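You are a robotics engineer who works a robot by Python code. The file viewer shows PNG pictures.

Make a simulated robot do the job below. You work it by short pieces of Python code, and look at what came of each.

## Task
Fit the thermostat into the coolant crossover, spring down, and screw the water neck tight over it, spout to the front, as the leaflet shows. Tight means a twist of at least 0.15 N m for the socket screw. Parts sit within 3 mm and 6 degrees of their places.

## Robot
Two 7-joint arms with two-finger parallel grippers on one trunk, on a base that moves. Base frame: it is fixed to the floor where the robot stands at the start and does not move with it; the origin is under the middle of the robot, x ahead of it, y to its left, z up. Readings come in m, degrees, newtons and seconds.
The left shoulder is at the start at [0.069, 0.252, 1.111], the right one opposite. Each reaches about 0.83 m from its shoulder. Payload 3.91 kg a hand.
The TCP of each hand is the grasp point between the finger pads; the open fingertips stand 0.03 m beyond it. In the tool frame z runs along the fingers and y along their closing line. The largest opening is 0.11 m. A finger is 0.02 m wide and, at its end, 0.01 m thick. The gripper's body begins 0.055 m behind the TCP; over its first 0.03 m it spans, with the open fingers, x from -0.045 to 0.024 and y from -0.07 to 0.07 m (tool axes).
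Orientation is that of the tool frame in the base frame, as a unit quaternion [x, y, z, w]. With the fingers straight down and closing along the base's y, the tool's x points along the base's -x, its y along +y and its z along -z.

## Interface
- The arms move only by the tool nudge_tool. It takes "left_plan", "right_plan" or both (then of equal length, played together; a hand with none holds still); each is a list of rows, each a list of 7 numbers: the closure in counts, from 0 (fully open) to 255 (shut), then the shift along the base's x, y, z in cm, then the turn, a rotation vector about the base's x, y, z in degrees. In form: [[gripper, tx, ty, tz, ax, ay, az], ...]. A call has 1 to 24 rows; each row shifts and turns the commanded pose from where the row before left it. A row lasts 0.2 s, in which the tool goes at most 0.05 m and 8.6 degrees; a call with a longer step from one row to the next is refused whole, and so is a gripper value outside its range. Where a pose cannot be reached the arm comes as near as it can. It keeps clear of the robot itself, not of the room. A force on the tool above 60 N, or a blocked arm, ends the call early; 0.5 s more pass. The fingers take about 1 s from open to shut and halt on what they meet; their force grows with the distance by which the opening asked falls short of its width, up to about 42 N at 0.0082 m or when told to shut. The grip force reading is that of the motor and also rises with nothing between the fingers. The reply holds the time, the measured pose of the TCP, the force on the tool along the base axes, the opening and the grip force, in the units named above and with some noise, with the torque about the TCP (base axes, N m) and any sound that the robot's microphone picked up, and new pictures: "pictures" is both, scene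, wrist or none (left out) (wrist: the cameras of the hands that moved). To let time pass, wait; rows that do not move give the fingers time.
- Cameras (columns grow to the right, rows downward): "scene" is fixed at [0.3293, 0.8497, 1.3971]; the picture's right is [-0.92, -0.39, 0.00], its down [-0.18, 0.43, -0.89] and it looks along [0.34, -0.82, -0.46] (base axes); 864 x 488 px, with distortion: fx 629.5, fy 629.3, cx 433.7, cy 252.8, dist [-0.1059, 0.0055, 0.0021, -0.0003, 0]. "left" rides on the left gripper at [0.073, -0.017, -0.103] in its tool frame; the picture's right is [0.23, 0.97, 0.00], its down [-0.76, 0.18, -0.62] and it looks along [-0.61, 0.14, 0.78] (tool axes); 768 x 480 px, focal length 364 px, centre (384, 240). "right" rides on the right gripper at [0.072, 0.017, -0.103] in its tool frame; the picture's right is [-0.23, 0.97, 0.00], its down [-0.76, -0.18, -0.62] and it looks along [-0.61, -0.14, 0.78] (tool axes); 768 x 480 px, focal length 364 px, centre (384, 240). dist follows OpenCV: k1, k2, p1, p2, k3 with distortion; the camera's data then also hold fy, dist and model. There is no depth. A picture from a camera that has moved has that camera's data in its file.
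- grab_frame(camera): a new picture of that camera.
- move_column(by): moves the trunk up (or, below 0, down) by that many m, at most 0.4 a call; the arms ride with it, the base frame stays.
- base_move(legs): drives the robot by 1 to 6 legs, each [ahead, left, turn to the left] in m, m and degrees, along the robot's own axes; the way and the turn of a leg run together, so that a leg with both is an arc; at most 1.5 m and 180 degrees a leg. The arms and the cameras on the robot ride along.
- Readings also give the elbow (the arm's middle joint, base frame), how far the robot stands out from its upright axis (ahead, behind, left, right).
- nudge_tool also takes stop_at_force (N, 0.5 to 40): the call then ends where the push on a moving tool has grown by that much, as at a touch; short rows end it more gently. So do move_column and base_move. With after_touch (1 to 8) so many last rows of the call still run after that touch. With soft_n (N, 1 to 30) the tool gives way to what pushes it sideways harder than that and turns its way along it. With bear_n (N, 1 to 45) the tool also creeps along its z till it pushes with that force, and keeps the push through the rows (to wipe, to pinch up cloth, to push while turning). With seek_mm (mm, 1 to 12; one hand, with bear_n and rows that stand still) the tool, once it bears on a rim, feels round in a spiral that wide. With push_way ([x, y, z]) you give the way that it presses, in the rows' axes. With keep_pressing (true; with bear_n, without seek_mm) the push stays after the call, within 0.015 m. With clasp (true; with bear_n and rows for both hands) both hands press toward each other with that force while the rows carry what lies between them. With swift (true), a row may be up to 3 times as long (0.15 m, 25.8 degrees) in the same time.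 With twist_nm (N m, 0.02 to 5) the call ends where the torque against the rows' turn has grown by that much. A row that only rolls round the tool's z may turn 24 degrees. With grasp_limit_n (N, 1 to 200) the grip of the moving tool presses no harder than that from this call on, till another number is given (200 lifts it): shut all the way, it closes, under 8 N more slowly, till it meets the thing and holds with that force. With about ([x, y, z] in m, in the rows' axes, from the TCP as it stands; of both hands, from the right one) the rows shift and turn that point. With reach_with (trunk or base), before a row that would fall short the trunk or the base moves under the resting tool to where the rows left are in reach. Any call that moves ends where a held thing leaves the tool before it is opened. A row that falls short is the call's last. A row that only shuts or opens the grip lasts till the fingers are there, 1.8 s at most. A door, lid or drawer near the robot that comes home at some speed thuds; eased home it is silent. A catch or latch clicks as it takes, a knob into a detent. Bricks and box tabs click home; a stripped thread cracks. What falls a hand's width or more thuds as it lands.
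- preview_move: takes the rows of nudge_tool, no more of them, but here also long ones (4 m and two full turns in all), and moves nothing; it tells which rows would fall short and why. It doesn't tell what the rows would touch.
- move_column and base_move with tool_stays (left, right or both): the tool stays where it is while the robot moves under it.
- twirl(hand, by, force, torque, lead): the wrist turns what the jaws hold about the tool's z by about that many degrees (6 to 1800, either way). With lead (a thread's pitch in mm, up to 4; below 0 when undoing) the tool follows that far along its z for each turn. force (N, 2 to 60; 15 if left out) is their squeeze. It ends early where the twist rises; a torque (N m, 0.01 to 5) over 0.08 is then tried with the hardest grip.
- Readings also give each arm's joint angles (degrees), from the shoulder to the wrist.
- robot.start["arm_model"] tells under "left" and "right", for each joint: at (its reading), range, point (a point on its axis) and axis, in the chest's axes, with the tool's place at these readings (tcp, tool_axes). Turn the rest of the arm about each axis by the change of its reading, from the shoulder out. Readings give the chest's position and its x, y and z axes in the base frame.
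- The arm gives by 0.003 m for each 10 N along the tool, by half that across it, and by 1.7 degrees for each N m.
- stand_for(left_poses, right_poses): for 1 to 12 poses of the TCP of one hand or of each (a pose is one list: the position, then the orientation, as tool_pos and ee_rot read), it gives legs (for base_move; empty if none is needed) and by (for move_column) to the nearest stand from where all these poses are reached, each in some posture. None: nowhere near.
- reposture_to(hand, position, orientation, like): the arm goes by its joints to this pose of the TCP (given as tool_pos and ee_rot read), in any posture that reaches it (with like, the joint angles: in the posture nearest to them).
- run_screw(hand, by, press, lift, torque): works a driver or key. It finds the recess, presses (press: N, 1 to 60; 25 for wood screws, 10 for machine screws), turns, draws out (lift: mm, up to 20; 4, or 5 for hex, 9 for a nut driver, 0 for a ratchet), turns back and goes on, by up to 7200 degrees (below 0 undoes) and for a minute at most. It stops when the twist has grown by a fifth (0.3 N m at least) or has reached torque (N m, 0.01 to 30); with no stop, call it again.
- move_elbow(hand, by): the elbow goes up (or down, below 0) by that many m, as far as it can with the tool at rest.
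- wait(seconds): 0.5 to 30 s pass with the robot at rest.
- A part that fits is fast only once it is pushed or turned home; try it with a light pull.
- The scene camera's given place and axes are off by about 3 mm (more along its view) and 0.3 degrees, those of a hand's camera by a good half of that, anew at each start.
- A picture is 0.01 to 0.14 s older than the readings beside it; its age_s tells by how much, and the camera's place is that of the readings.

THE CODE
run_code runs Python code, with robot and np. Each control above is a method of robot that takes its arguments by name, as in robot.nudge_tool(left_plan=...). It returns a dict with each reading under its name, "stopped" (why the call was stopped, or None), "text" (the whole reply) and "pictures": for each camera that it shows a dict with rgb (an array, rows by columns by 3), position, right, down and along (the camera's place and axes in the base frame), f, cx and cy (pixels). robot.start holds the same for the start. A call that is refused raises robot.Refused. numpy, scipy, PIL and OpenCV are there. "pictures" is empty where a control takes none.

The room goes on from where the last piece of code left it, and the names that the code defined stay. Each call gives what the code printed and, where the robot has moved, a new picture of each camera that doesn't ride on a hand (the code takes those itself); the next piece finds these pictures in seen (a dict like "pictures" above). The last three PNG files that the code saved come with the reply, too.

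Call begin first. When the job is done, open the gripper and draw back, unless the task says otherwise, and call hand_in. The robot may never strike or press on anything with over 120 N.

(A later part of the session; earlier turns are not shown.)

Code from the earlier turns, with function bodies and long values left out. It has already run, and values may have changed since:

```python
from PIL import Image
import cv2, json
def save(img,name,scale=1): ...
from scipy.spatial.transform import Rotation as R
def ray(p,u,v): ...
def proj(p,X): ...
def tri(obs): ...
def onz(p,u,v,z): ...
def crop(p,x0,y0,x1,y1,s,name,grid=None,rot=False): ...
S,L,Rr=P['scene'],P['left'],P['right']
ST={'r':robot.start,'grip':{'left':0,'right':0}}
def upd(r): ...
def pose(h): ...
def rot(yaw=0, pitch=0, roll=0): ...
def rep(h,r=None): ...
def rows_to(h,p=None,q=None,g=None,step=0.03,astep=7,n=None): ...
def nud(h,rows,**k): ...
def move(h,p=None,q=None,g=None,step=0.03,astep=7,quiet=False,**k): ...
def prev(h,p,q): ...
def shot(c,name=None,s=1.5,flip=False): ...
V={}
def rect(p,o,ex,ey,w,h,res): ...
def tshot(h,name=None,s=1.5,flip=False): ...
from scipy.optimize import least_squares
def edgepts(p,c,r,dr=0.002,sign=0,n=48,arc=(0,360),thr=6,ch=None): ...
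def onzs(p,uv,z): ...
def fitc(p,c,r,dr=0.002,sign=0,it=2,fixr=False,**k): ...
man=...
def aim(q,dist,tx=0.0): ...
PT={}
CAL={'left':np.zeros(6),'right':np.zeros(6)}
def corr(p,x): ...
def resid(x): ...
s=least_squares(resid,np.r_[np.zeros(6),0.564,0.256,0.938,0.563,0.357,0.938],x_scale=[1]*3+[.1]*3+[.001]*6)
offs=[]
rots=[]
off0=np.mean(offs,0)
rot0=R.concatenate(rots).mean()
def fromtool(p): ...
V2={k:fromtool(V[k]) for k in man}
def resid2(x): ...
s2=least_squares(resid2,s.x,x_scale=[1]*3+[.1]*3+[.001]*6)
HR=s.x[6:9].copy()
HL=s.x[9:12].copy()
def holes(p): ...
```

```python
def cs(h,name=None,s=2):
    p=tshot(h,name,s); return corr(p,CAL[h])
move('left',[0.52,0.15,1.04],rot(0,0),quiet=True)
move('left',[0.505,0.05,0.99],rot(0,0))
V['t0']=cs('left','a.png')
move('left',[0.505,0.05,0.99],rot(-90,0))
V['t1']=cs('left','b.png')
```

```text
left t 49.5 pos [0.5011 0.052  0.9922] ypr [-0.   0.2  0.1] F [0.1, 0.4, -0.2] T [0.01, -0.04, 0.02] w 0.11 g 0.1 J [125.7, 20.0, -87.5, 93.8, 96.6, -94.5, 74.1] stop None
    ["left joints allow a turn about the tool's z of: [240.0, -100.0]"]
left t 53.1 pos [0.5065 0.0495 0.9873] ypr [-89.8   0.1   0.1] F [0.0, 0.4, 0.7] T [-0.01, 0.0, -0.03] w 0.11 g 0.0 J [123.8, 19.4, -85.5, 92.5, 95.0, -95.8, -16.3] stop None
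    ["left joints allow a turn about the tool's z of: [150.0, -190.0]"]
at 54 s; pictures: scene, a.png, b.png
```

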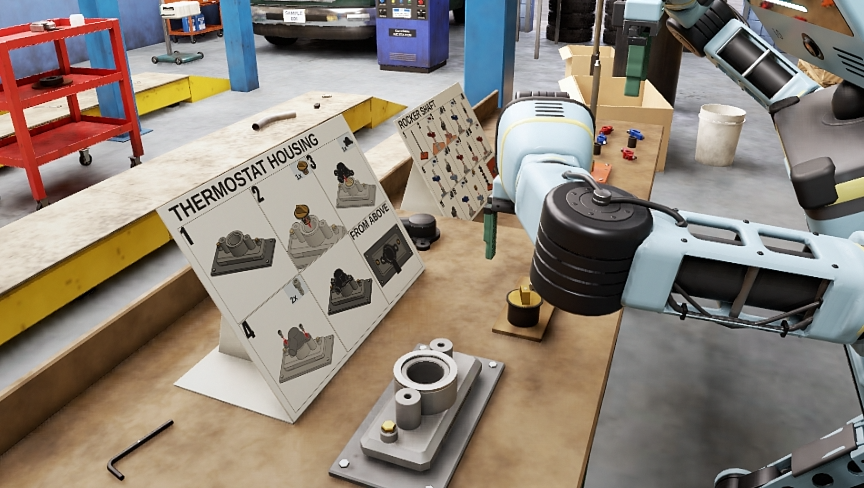

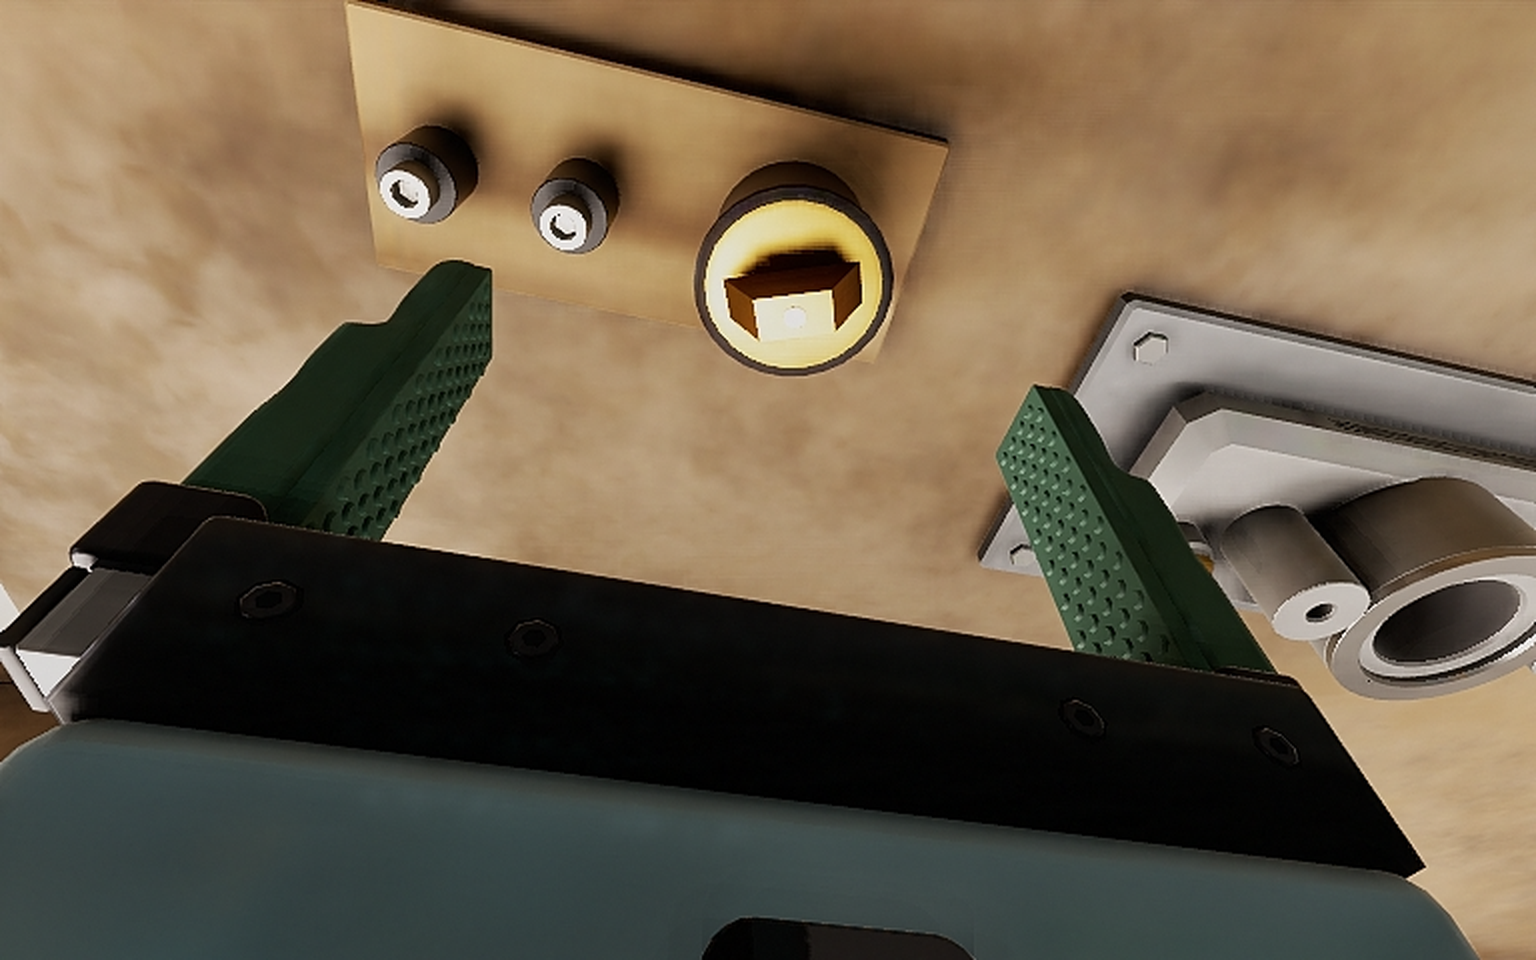

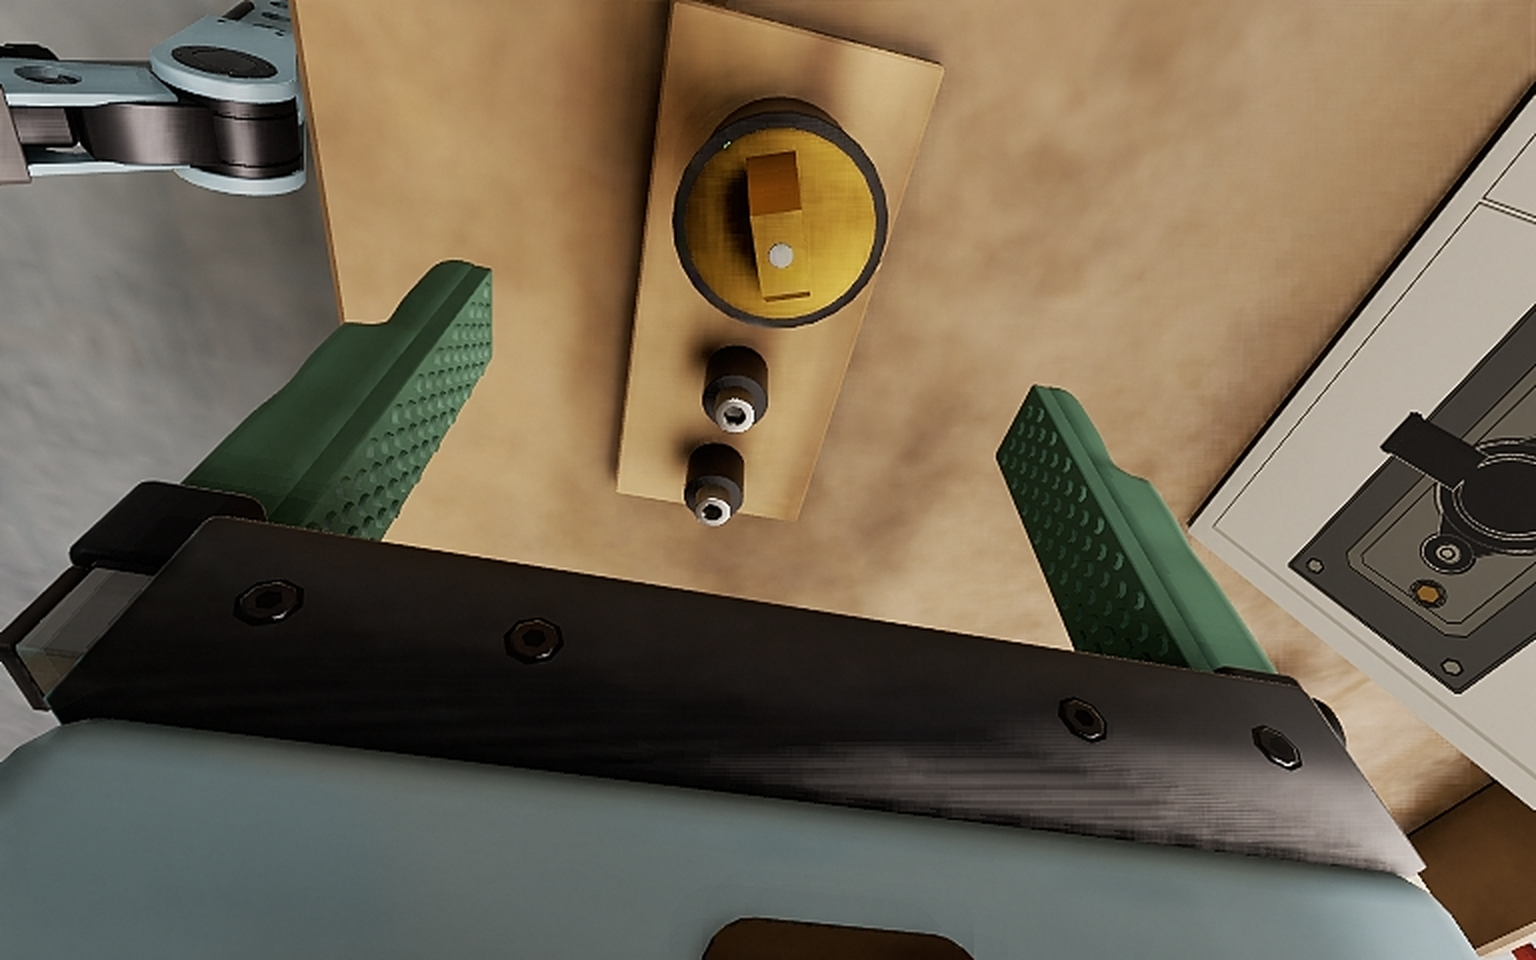

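```python
def T(*obs,s=2):
    return tri([(V[k] if isinstance(k,str) else k,(u+.5)/s-.5,(v+.5)/s-.5) for k,u,v in obs])
print('pin',T(('t0',795,318),('t1',780,255)))
cor=[T(('t0',832,289),('t1',752,217)),T(('t0',835,329),('t1',802,210)),T(('t0',759,340),('t1',810,292)),T(('t0',751,299),('t1',764,297))]
for c in cor: print(c)
print('base',T(('t0',860,261),('t1',747,154)),T(('t0',861,300),('t1',795,151)))
print('s1',T(('t0',563,226),('t1',735,414)));print('s2',T(('t0',405,192),('t1',712,511)))
for z in(0.900,0.904,0.908):
    for k in('t0','t1'):
        f=fitc(V[k],[0.507,0.063,z],0.0245,0.004,-1); print(z,k,f[0],f[1],len(f[2]),f[3])
# crossover circles
for k in ['c0','c1','c4','c6']:
    p=corr(V[k],CAL['left']); c=(HR+HL)/2
    for r0,dr in((0.0375,0.002),(0.029,0.002)):
        f=fitc(p,c,r0,dr,0); print(k,f[0],round(f[1],4),len(f[2]),round(f[3],2))
    for dz in(0.003,0.005):
        f=fitc(p,c-[0,0,dz],0.022,0.002,1); print('    ',dz,f[0],round(f[1],4),len(f[2]),round(f[3],2))
```

```text
pin (array([0.5067, 0.061 , 0.9206]), [[1.2, -1.2], [1.2, 1.5]])
(array([0.4978, 0.0681, 0.9191]), [[0.5, -0.5], [0.5, 0.6]])
(array([0.5089, 0.0723, 0.9184]), [[0.4, -0.4], [0.4, 0.6]])
(array([0.5162, 0.0532, 0.9192]), [[0.7, -0.7], [0.6, 0.8]])
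(array([0.5055, 0.0487, 0.9183]), [[0.9, -0.9], [0.8, 1.0]])
base (array([0.4947, 0.0768, 0.9023]), [[1.4, -1.2], [1.3, 1.6]]) (array([0.5058, 0.0804, 0.9025]), [[0.9, -0.9], [0.9, 1.2]])
s1 (array([ 0.5084, -0.0053,  0.8922]), [[0.9, -1.1], [0.8, 1.0]])
s2 (array([ 0.5086, -0.0474,  0.8935]), [[0.8, -0.9], [0.5, 0.7]])
0.9 t0 [0.5092 0.0608 0.9   ] 0.02526502478261542 48 0.05474826900630017
0.9 t1 [0.5066 0.06   0.9   ] 0.025106128193305436 43 0.05828320305496272
0.904 t0 [0.5074 0.0602 0.904 ] 0.024754284799321243 48 0.05430100784948981
0.904 t1 [0.5062 0.0615 0.904 ] 0.024587049800317104 43 0.05991685915947807
0.908 t0 [0.5057 0.0597 0.908 ] 0.0242356692925636 48 0.0537972862255133
0.908 t1 [0.5058 0.0629 0.908 ] 0.024061660663854623 43 0.052900983198385376
c0 [0.5635 0.3062 0.9341] 0.0382 46 0.07
c0 [0.5634 0.3063 0.9341] 0.0296 47 0.06
     0.003 [0.5634 0.3059 0.9311] 0.0226 39 0.14
     0.005 [0.5642 0.306  0.9291] 0.0228 40 0.16
c1 [0.564  0.3065 0.9341] 0.0381 45 0.08
c1 [0.564  0.3066 0.9341] 0.0295 39 0.11
     0.003 [0.564  0.3067 0.9311] 0.0226 44 0.14
     0.005 [0.5639 0.3067 0.9291] 0.0221 34 0.06
c4 [0.5629 0.3064 0.9341] 0.038 41 0.11
c4 [0.563  0.3063 0.9341] 0.0294 43 0.06
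     0.003 [0.5633 0.3056 0.9311] 0.0223 39 0.17
     0.005 [0.5636 0.3062 0.9291] 0.0225 40 0.15
c6 [0.5631 0.3074 0.9341] 0.0381 48 0.15
c6 [0.5629 0.3074 0.9341] 0.0293 47 0.12
     0.003 [0.5619 0.3072 0.9311] 0.0227 43 0.08
     0.005 [0.5627 0.3073 0.9291] 0.0218 45 0.17
at 54 s; pictures: none, as the robot has not moved
```

```python
def G(w): return int(round(255*(1-w/0.11)))
def fine(h,p,q,tol=0.0012,tries=3,**k):
    for i in range(tries):
        p0,q0=pose(h)
        if np.linalg.norm(p0-p)<tol and (q*q0.inv()).magnitude()<np.radians(0.5): break
        r=move(h,p,q,quiet=True,step=0.015,**k)
        if r['stopped']: break
    rep(h)
def grip(h,g,**k):
    r=nud(h,[[g,0,0,0,0,0,0]],**k); rep(h); return r
# camera pose in the tool frame (calibrated)
def camtool():
    q={'position':off0.copy(),'f':364.1,'cx':384.,'cy':240.}; q['right'],q['down'],q['along']=rot0.as_matrix().T
    return corr(q,CAL['left'])
CT=camtool(); print(CT)
def draw(p,pts,name,box=None,s=4,col=(255,0,0),cam=None):
    x0,y0,x1,y1=box or (0,0,p['rgb'].shape[1],p['rgb'].shape[0])
    im=np.array(Image.fromarray(p['rgb'][y0:y1,x0:x1]).resize(((x1-x0)*s,(y1-y0)*s),Image.BICUBIC))
    if pts is not None and len(pts):
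      for u,v in proj(cam or p,np.array(pts)):
        cv2.circle(im,(int(round((u-x0+.5)*s-.5)),int(round((v-y0+.5)*s-.5))),2,col,-1)
    if name: Image.fromarray(im).save(name)
    return im
def circ(c,r,n=36): 
    a=np.linspace(0,2*np.pi,n,endpoint=False); return np.array(c)+r*np.stack([np.cos(a),np.sin(a),0*a],1)
TH=np.array([0.5068,0.0606,0.902])
move('left',[TH[0],TH[1],0.965],rot(-68.7),g=G(0.03)); grip('left',G(0.03))
fine('left',[TH[0],TH[1],0.960],rot(-68.7))
p=cs('left'); V['t2']=p
w=ST['r']['left_width']
tips=[[x,y*w/2,z] for x in(-.01,.01) for y in(-1,1) for z in(0.03,0.02,0.01,0)]
draw(p,tips,'a.png',(240,60,540,320),4,cam=CT)
f=fitc(p,TH,0.025,0.003,-1); print(f[0],f[1],len(f[2]))
```

```text
{'position': array([ 0.0767, -0.0172, -0.1038]), 'f': 364.1, 'cx': 384.0, 'cy': 240.0, 'right': array([0.231 , 0.9729, 0.0021]), 'down': array([-0.7586,  0.1815, -0.6258]), 'along': array([-0.6093,  0.143 ,  0.78  ])}
left t 54.8 pos [0.5077 0.0588 0.965 ] ypr [-68.8  -0.1   0.2] F [-0.1, 0.0, -0.1] T [0.01, 0.02, 0.0] w 0.0303 g 0.0 J [121.7, 21.0, -86.6, 93.9, 92.9, -94.4, 4.4] stop None
    ["left joints allow a turn about the tool's z of: [170.0, -170.0]"]
left t 55.1 pos [0.5077 0.0588 0.9649] ypr [-68.8  -0.2   0. ] F [-0.1, -0.3, -0.3] T [0.0, -0.03, -0.05] w 0.0303 g 0.0 J [121.7, 21.0, -86.6, 93.9, 92.9, -94.4, 4.4] stop None
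    ["left joints allow a turn about the tool's z of: [170.0, -170.0]"]
left t 56.2 pos [0.5077 0.0608 0.9597] ypr [-68.8  -0.2   0. ] F [-0.7, 1.0, 0.3] T [0.04, -0.02, 0.0] w 0.0303 g 0.0 J [121.2, 21.2, -86.8, 94.1, 92.5, -94.0, 4.4] stop None
    ["left joints allow a turn about the tool's z of: [170.0, -170.0]"]
[0.5074 0.0606 0.902 ] 0.02485677400018942 39
at 57 s; pictures: scene, a.png
```

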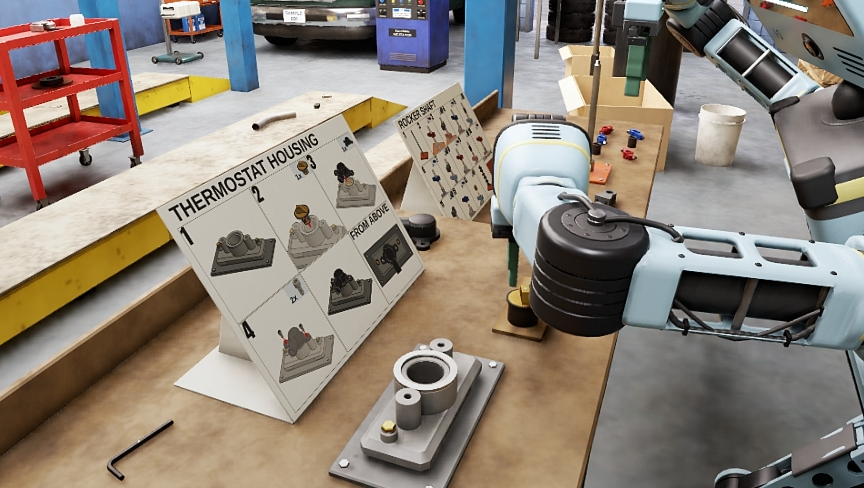

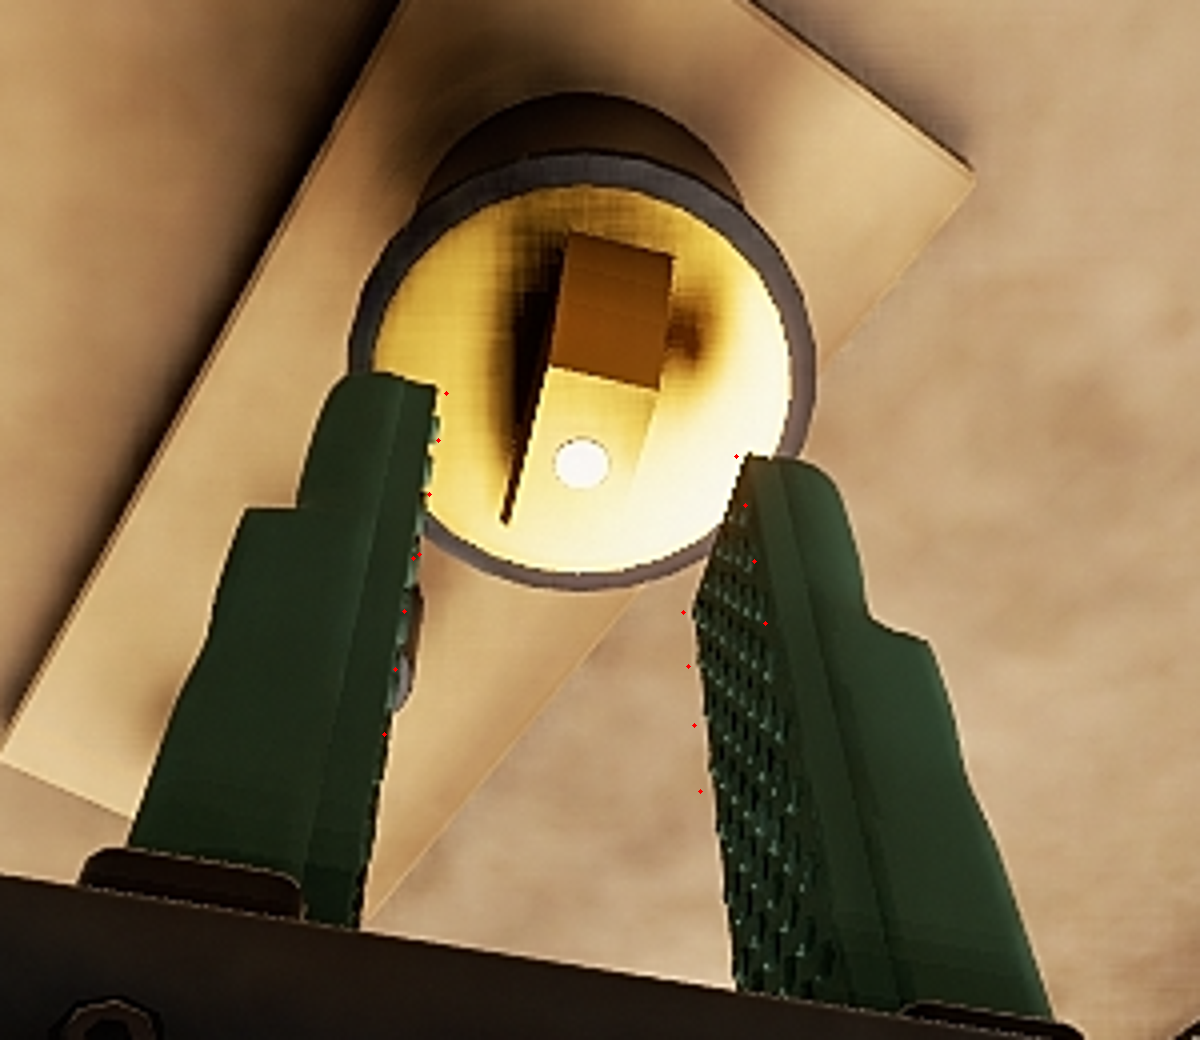

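```python
move('left',[0.5070,0.0606,0.9355],rot(-68.7),step=0.005,stop_at_force=4)
grip('left',255,grasp_limit_n=25)
r=upd(robot.wait(seconds=0.5)); rep('left')
p=cs('left'); draw(p,None,'a.png',(240,60,540,320),4)
```

```text
left t 58.2 pos [0.5072 0.0598 0.9363] ypr [-68.1   0.5   0.1] F [0.2, -0.7, -0.1] T [-0.01, 0.0, 0.02] w 0.0303 g 0.0 J [119.3, 21.6, -88.7, 94.8, 90.6, -91.0, 4.9] stop None
    ["left joints allow a turn about the tool's z of: [170.0, -170.0]"]
left t 60.2 pos [0.5072 0.0597 0.936 ] ypr [-68.2   0.4  -0.3] F [0.1, 0.6, -0.5] T [-0.01, -0.02, 0.0] w 0.0114 g 19.5 J [119.2, 21.7, -88.6, 94.6, 90.8, -91.1, 4.8] stop None
    ["left joints allow a turn about the tool's z of: [170.0, -170.0]"]
left t 60.7 pos [0.5071 0.0597 0.936 ] ypr [-68.2   0.4  -0.3] F [0.2, -0.3, 0.3] T [0.04, 0.0, -0.01] w 0.0114 g 19.7 J [119.2, 21.7, -88.6, 94.6, 90.8, -91.1, 4.8] stop None
at 61 s; pictures: scene, a.png
```

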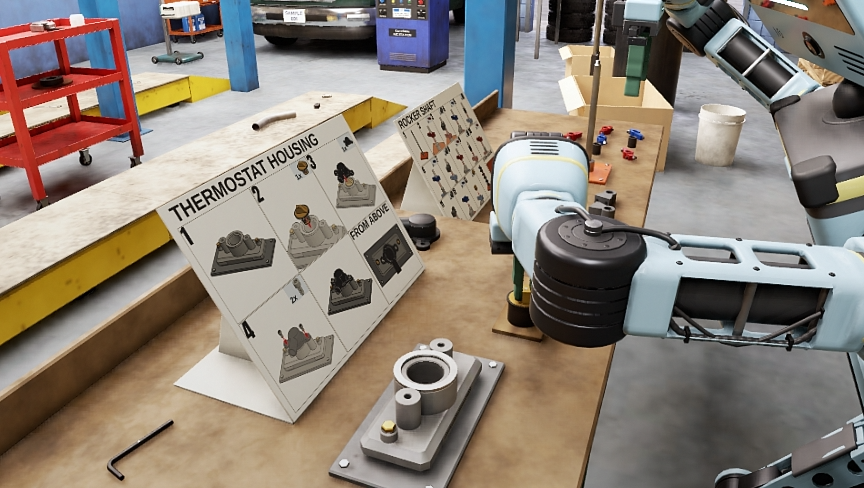

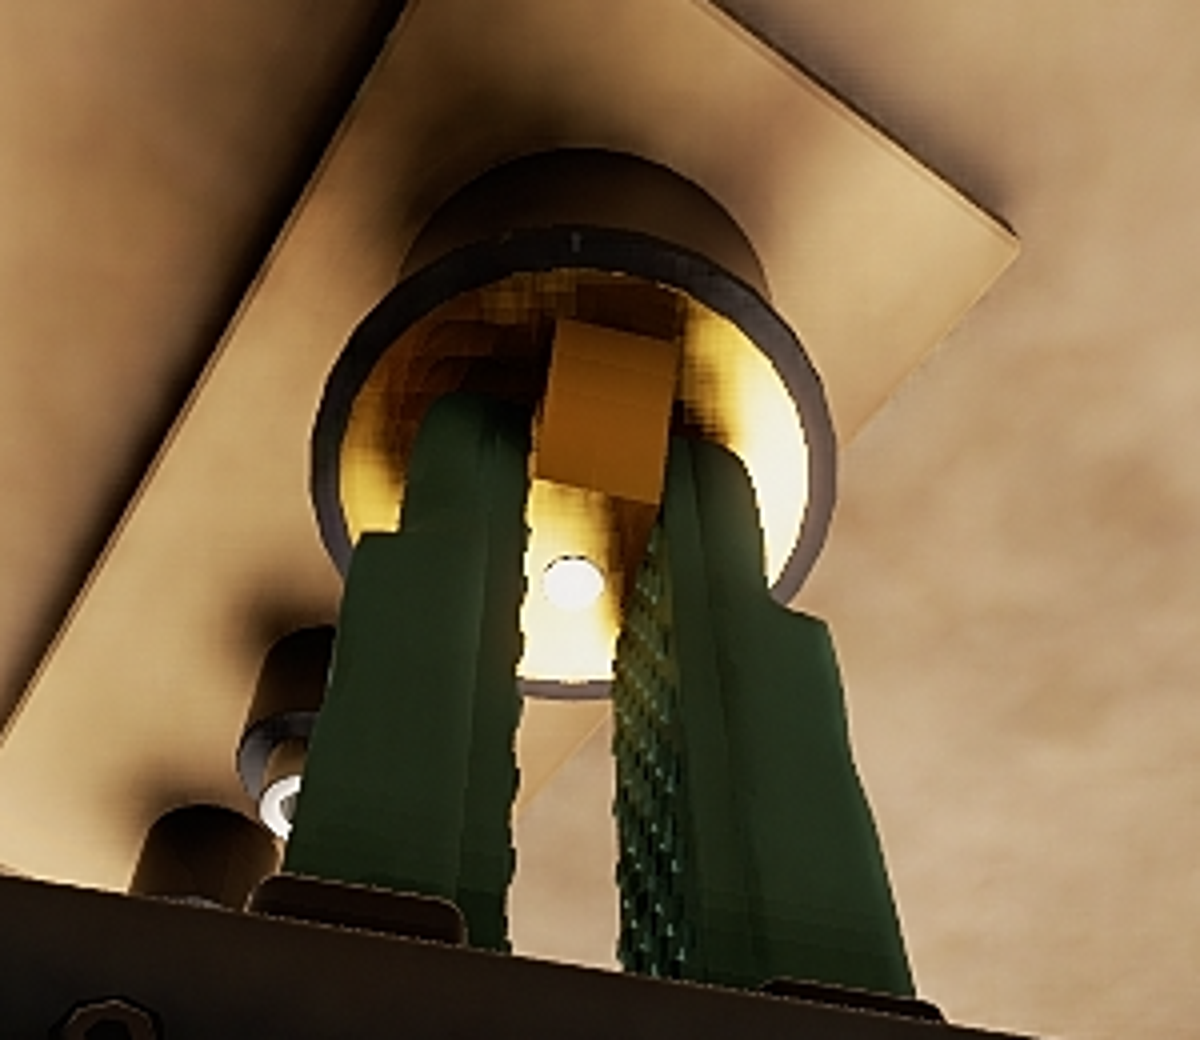

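```python
p0,q0=pose('left')
r=move('left',p0+[0,0,0.045],None,step=0.005,stop_at_force=8)
if not r['stopped']:
    move('left',[p0[0],p0[1],1.035],None,step=0.015)
    p=cs('left'); draw(p,None,'a.png',(240,60,540,320),3)
    CB=(HR+HL)/2
    move('left',[CB[0],CB[1],1.035],rot(-89),step=0.02)
    p=cs('left'); draw(p,None,'b.png',(240,20,540,320),3)
```

```text
left t 63.4 pos [0.507  0.0601 0.9678] ypr [-68.2   0.4  -0.3] F [1.1, -0.4, -0.2] T [0.01, 0.01, 0.01] w 0.0 g 4.8 J [121.4, 21.5, -86.3, 94.2, 93.0, -94.0, 4.7] stop stopped in row 9 (left hand): the held thing left the tool; the commanded pose is now the measured one
    ["left joints allow a turn about the tool's z of: [170.0, -170.0]", 'stopped in row 9 (left hand): the held thing left the tool; the commanded pose is now the measured one']
at 63 s; pictures: scene
```

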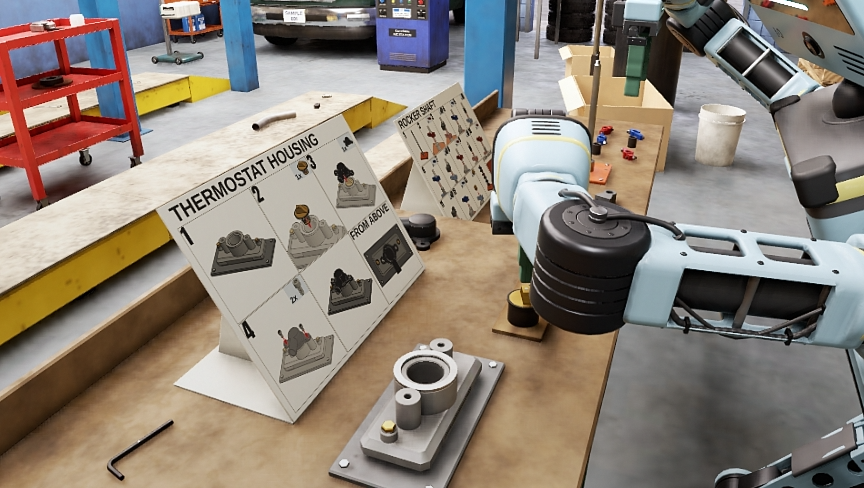

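```python
grip('left',G(0.03))
p=cs('left'); draw(p,np.r_[circ(TH,0.025),[[0.5067,0.061,0.9206]]],'a.png',(240,60,540,320),4)
f=fitc(p,TH,0.025,0.003,-1); print(f[0],f[1],len(f[2]))
crop(shot('scene'),480,230,600,360,8,'b.png')
```

```text
left t 64.2 pos [0.507  0.0602 0.9679] ypr [-68.2   0.4  -0.3] F [0.2, 0.6, -0.4] T [0.04, 0.04, -0.01] w 0.0302 g 0.0 J [121.5, 21.5, -86.3, 94.2, 93.0, -94.0, 4.7] stop None
    ["left joints allow a turn about the tool's z of: [170.0, -170.0]"]
[0.5058 0.0592 0.902 ] 0.024925452553556934 43
at 65 s; pictures: scene, a.png, b.png
```

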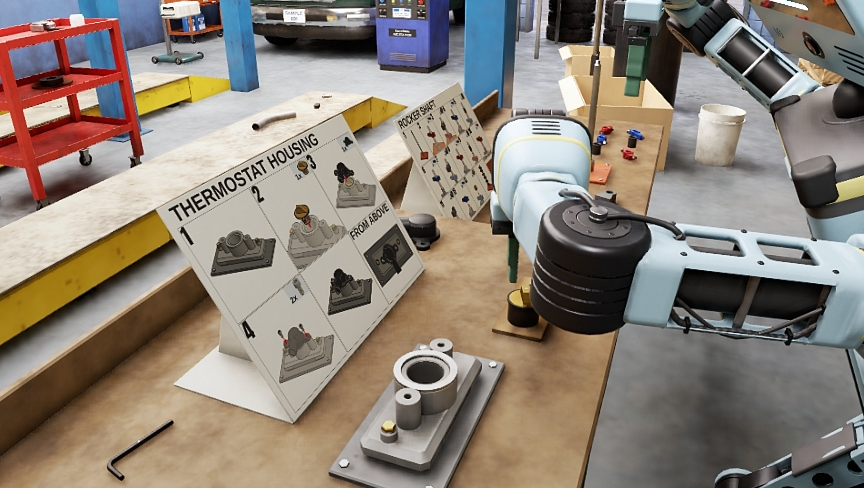

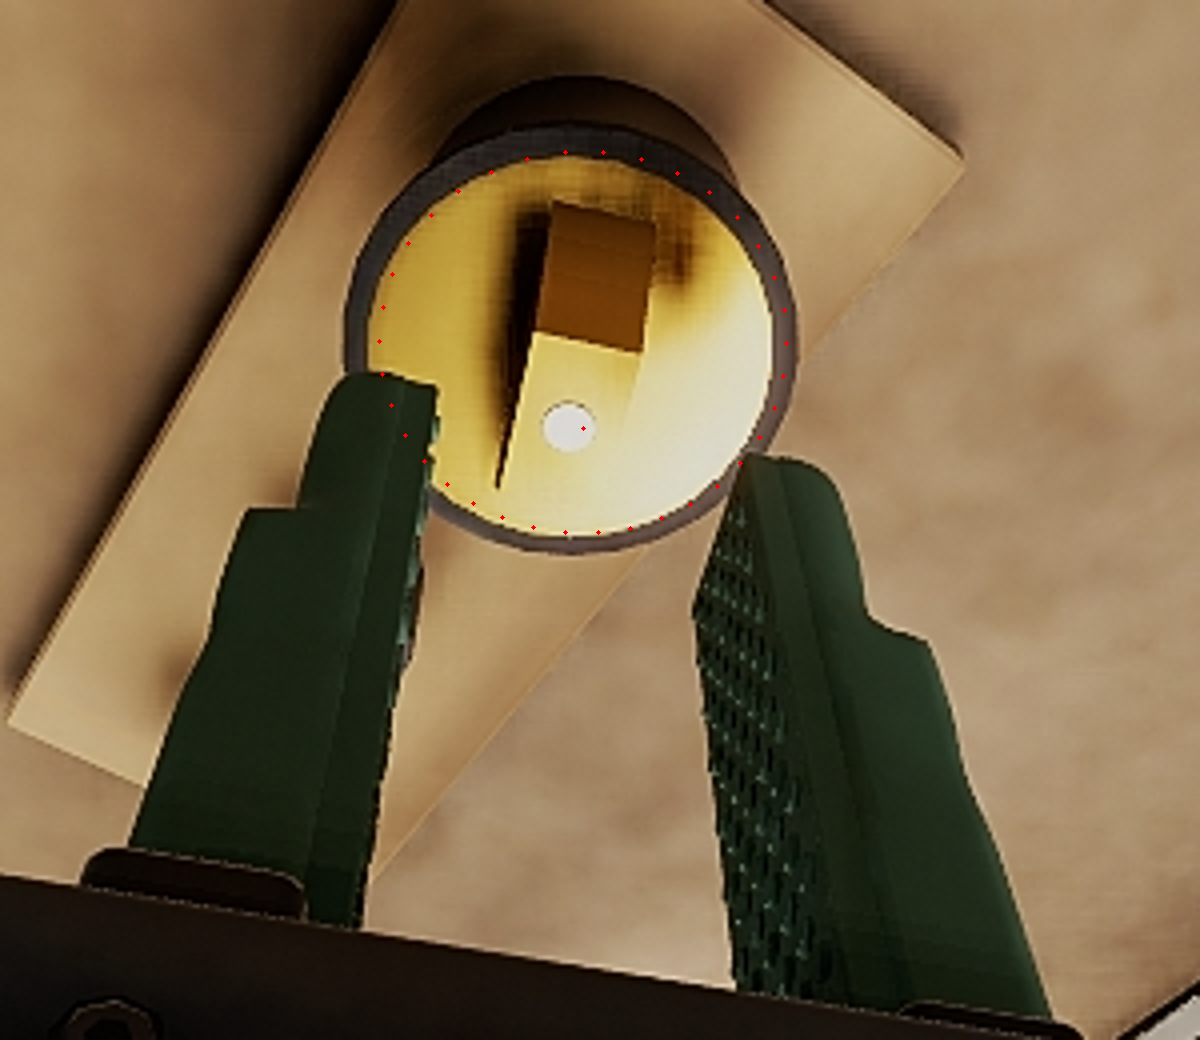

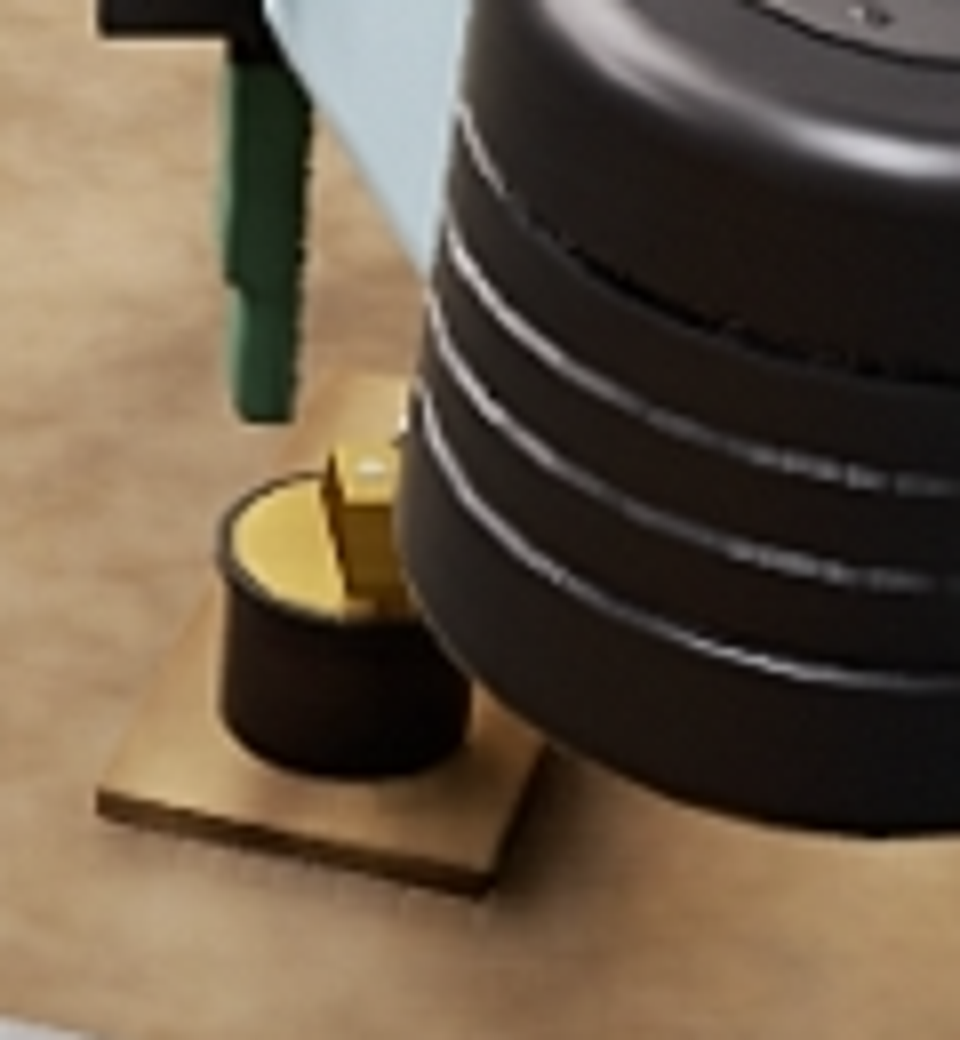

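```python
fine('left',[0.5062,0.0596,0.950],rot(-69.5))
r=move('left',[0.5062,0.0596,0.928],rot(-69.5),step=0.003,stop_at_force=3)
p0,_=pose('left')
if r['stopped']: 
    nud('left',[[ST['grip']['left'],0,0,0.15,0,0,0]]); rep('left')
grip('left',255,grasp_limit_n=40)
r=upd(robot.wait(seconds=0.5)); rep('left')
ims=[draw(cs('left'),None,None,(280,60,500,280),3)]
for i in range(3):
    r=nud('left',[[255,0,0,0.25,0,0,0]]*2+[[255,0,0,0,0,0,0]]*3); rep('left')
    ims.append(draw(shot('left'),None,None,(280,60,500,280),3))
    if r['stopped']: break
while len(ims)<4: ims.append(ims[-1]*0)
save(np.vstack([np.hstack(ims[:2]),np.hstack(ims[2:])]),'a.png')
```

```text
left t 66.1 pos [0.5059 0.0606 0.9503] ypr [-69.5   0.1  -0.1] F [-0.9, 0.5, 0.1] T [-0.01, -0.03, -0.03] w 0.0302 g 0.0 J [119.8, 21.4, -87.1, 94.5, 91.5, -93.1, 3.6] stop None
    ["left joints allow a turn about the tool's z of: [170.0, -170.0]"]
left t 68.2 pos [0.507  0.0602 0.9354] ypr [-69.5   0.1  -0.1] F [0.3, 0.4, 0.7] T [0.01, 0.0, -0.02] w 0.0302 g 0.0 J [118.4, 21.4, -87.7, 94.6, 90.0, -92.1, 3.7] stop stopped in row 8 (left hand): the force on the tool changed by as much as was asked; the commanded pose now lies on the row's line, as far along as the tool got
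    ["left joints allow a turn about the tool's z of: [170.0, -170.0]", "stopped in row 8 (left hand): the force on the tool changed by as much as was asked; the commanded pose now lies on the row's line, as far along as the tool got"]
left t 68.5 pos [0.5068 0.0609 0.9359] ypr [-69.5   0.1  -0.1] F [1.0, 0.3, -0.2] T [0.02, -0.01, -0.02] w 0.0302 g 0.0 J [118.5, 21.4, -87.7, 94.6, 90.1, -92.2, 3.7] stop None
    ["left joints allow a turn about the tool's z of: [170.0, -160.0]"]
left t 69.3 pos [0.5068 0.0609 0.9361] ypr [-69.5   0.1  -0.1] F [0.3, -0.1, 0.0] T [-0.03, -0.01, 0.0] w 0.0111 g 42.0 J [118.5, 21.4, -87.6, 94.6, 90.1, -92.2, 3.6] stop None
    ["left joints allow a turn about the tool's z of: [170.0, -160.0]"]
left t 69.8 pos [0.5068 0.0609 0.9361] ypr [-69.5   0.1  -0.1] F [0.1, -0.3, 0.5] T [-0.01, 0.01, 0.03] w 0.0111 g 41.6 J [118.5, 21.4, -87.6, 94.6, 90.2, -92.2, 3.6] stop None
left t 71.4 pos [0.5048 0.0592 0.942 ] ypr [-69.5   0.1  -0.1] F [-0.2, 0.0, -0.1] T [0.02, 0.01, 0.02] w 0.0111 g 41.9 J [118.9, 21.4, -87.2, 94.7, 90.6, -92.7, 3.8] stop None
    ["left joints allow a turn about the tool's z of: [170.0, -170.0]"]
left t 72.5 pos [0.5058 0.0607 0.9467] ypr [-69.5   0.1  -0.1] F [-0.1, 1.1, -0.3] T [-0.01, 0.04, 0.0] w 0.0111 g 42.1 J [119.3, 21.4, -86.9, 94.7, 91.0, -93.2, 3.8] stop None
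    ["left joints allow a turn about the tool's z of: [170.0, -170.0]"]
left t 73.6 pos [0.5069 0.0611 0.9521] ypr [-69.5   0.1  -0.1] F [0.1, 0.6, -0.2] T [-0.01, -0.02, 0.02] w 0.0111 g 42.5 J [119.6, 21.3, -86.6, 94.4, 91.3, -93.6, 3.6] stop None
    ["left joints allow a turn about the tool's z of: [170.0, -170.0]"]
at 74 s; pictures: scene, a.png
```

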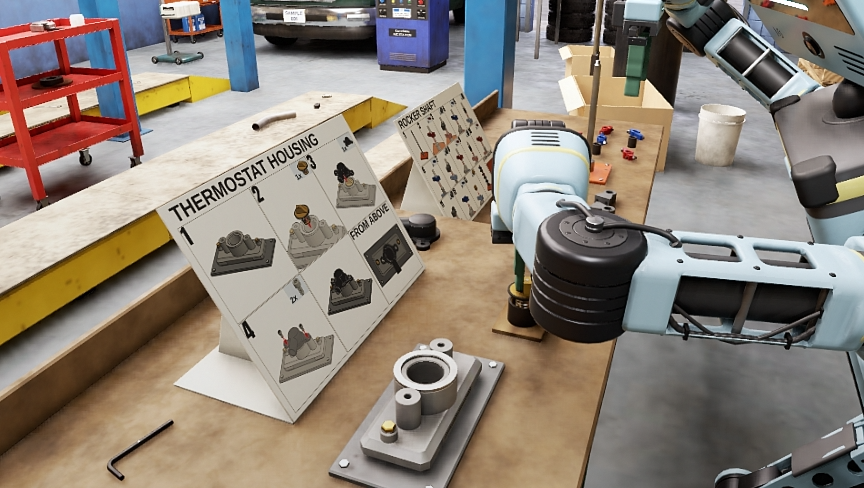

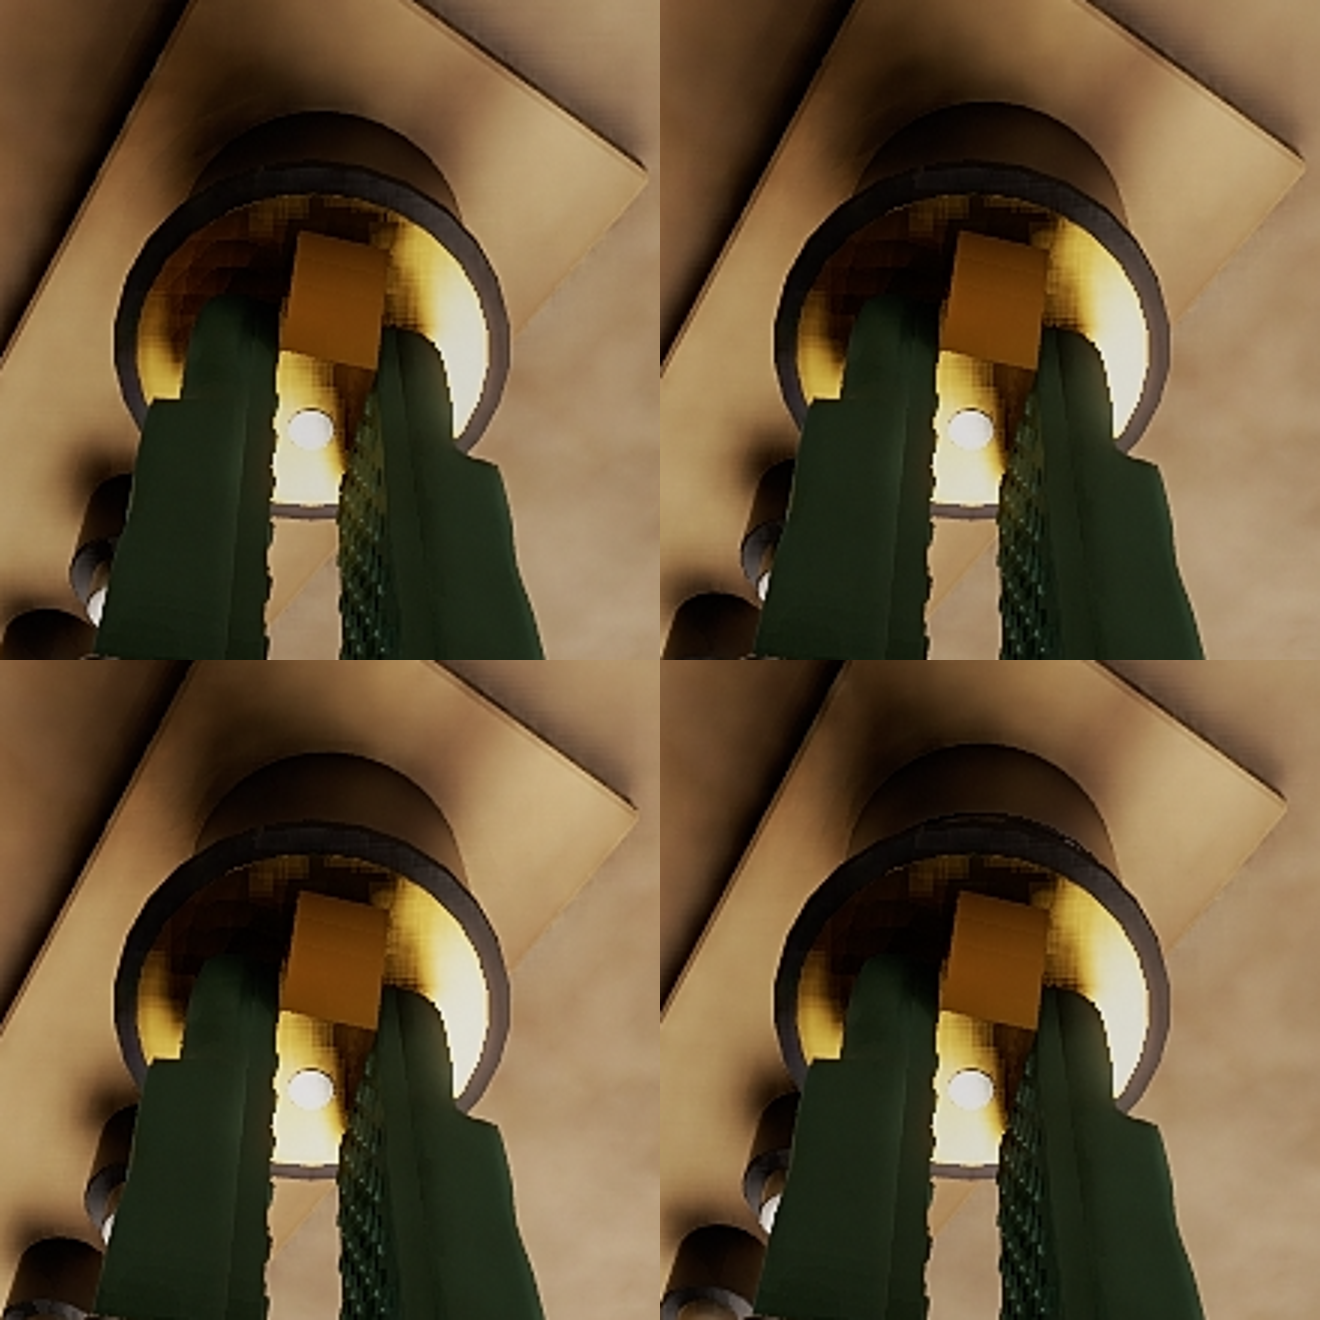

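```python
ims=[]
for i in range(6):
    r=nud('left',[[255,0,0,0.25,0,0,0]]*2+[[255,0,0,0,0,0,0]]*2); rep('left')
    if i in(1,3,5): ims.append(draw(shot('left'),None,None,(280,60,500,280),3))
    if r['stopped']: break
ims.append(draw(shot('scene'),None,None,(470,230,580,340),6))
while len(ims)<4: ims.append(ims[-1]*0)
save(np.vstack([np.hstack(ims[:2]),np.hstack(ims[2:])]),'a.png')
```

```text
left t 74.5 pos [0.5058 0.0589 0.9567] ypr [-69.5   0.1  -0.1] F [-0.4, 0.9, -0.7] T [-0.02, -0.02, 0.02] w 0.0111 g 42.1 J [120.0, 21.1, -86.2, 94.2, 91.7, -94.0, 3.7] stop None
    ["left joints allow a turn about the tool's z of: [170.0, -170.0]"]
left t 75.4 pos [0.5061 0.059  0.9609] ypr [-69.5   0.1  -0.1] F [0.5, -0.1, -0.4] T [0.02, 0.0, -0.01] w 0.0111 g 41.7 J [120.4, 21.1, -85.9, 94.2, 92.0, -94.4, 3.7] stop None
    ["left joints allow a turn about the tool's z of: [170.0, -170.0]"]
left t 76.3 pos [0.5059 0.0586 0.965 ] ypr [-69.5   0.1  -0.1] F [-0.1, 0.0, -0.4] T [0.0, -0.02, -0.04] w 0.0111 g 41.9 J [120.7, 21.0, -85.6, 94.1, 92.4, -94.9, 3.7] stop None
    ["left joints allow a turn about the tool's z of: [170.0, -170.0]"]
left t 77.2 pos [0.505  0.0595 0.9725] ypr [-69.5   0.1  -0.1] F [0.2, 0.3, -1.8] T [-0.01, 0.04, 0.02] w 0.0111 g 42.5 J [121.2, 21.1, -85.1, 94.1, 92.9, -95.5, 3.7] stop None
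    ["left joints allow a turn about the tool's z of: [170.0, -170.0]"]
left t 78.1 pos [0.5067 0.0589 0.9774] ypr [-69.5   0.1  -0.1] F [-0.4, -0.5, -0.1] T [-0.02, 0.03, -0.03] w 0.0111 g 42.1 J [121.5, 20.9, -84.8, 93.8, 93.2, -95.8, 3.7] stop None
    ["left joints allow a turn about the tool's z of: [170.0, -170.0]"]
left t 79.0 pos [0.5066 0.0586 0.9811] ypr [-69.5   0.1  -0.1] F [-0.4, 0.7, -1.2] T [-0.04, -0.01, 0.0] w 0.0111 g 41.8 J [121.9, 20.8, -84.5, 93.7, 93.5, -96.2, 3.6] stop None
    ["left joints allow a turn about the tool's z of: [170.0, -170.0]"]
at 79 s; pictures: scene, a.png
```

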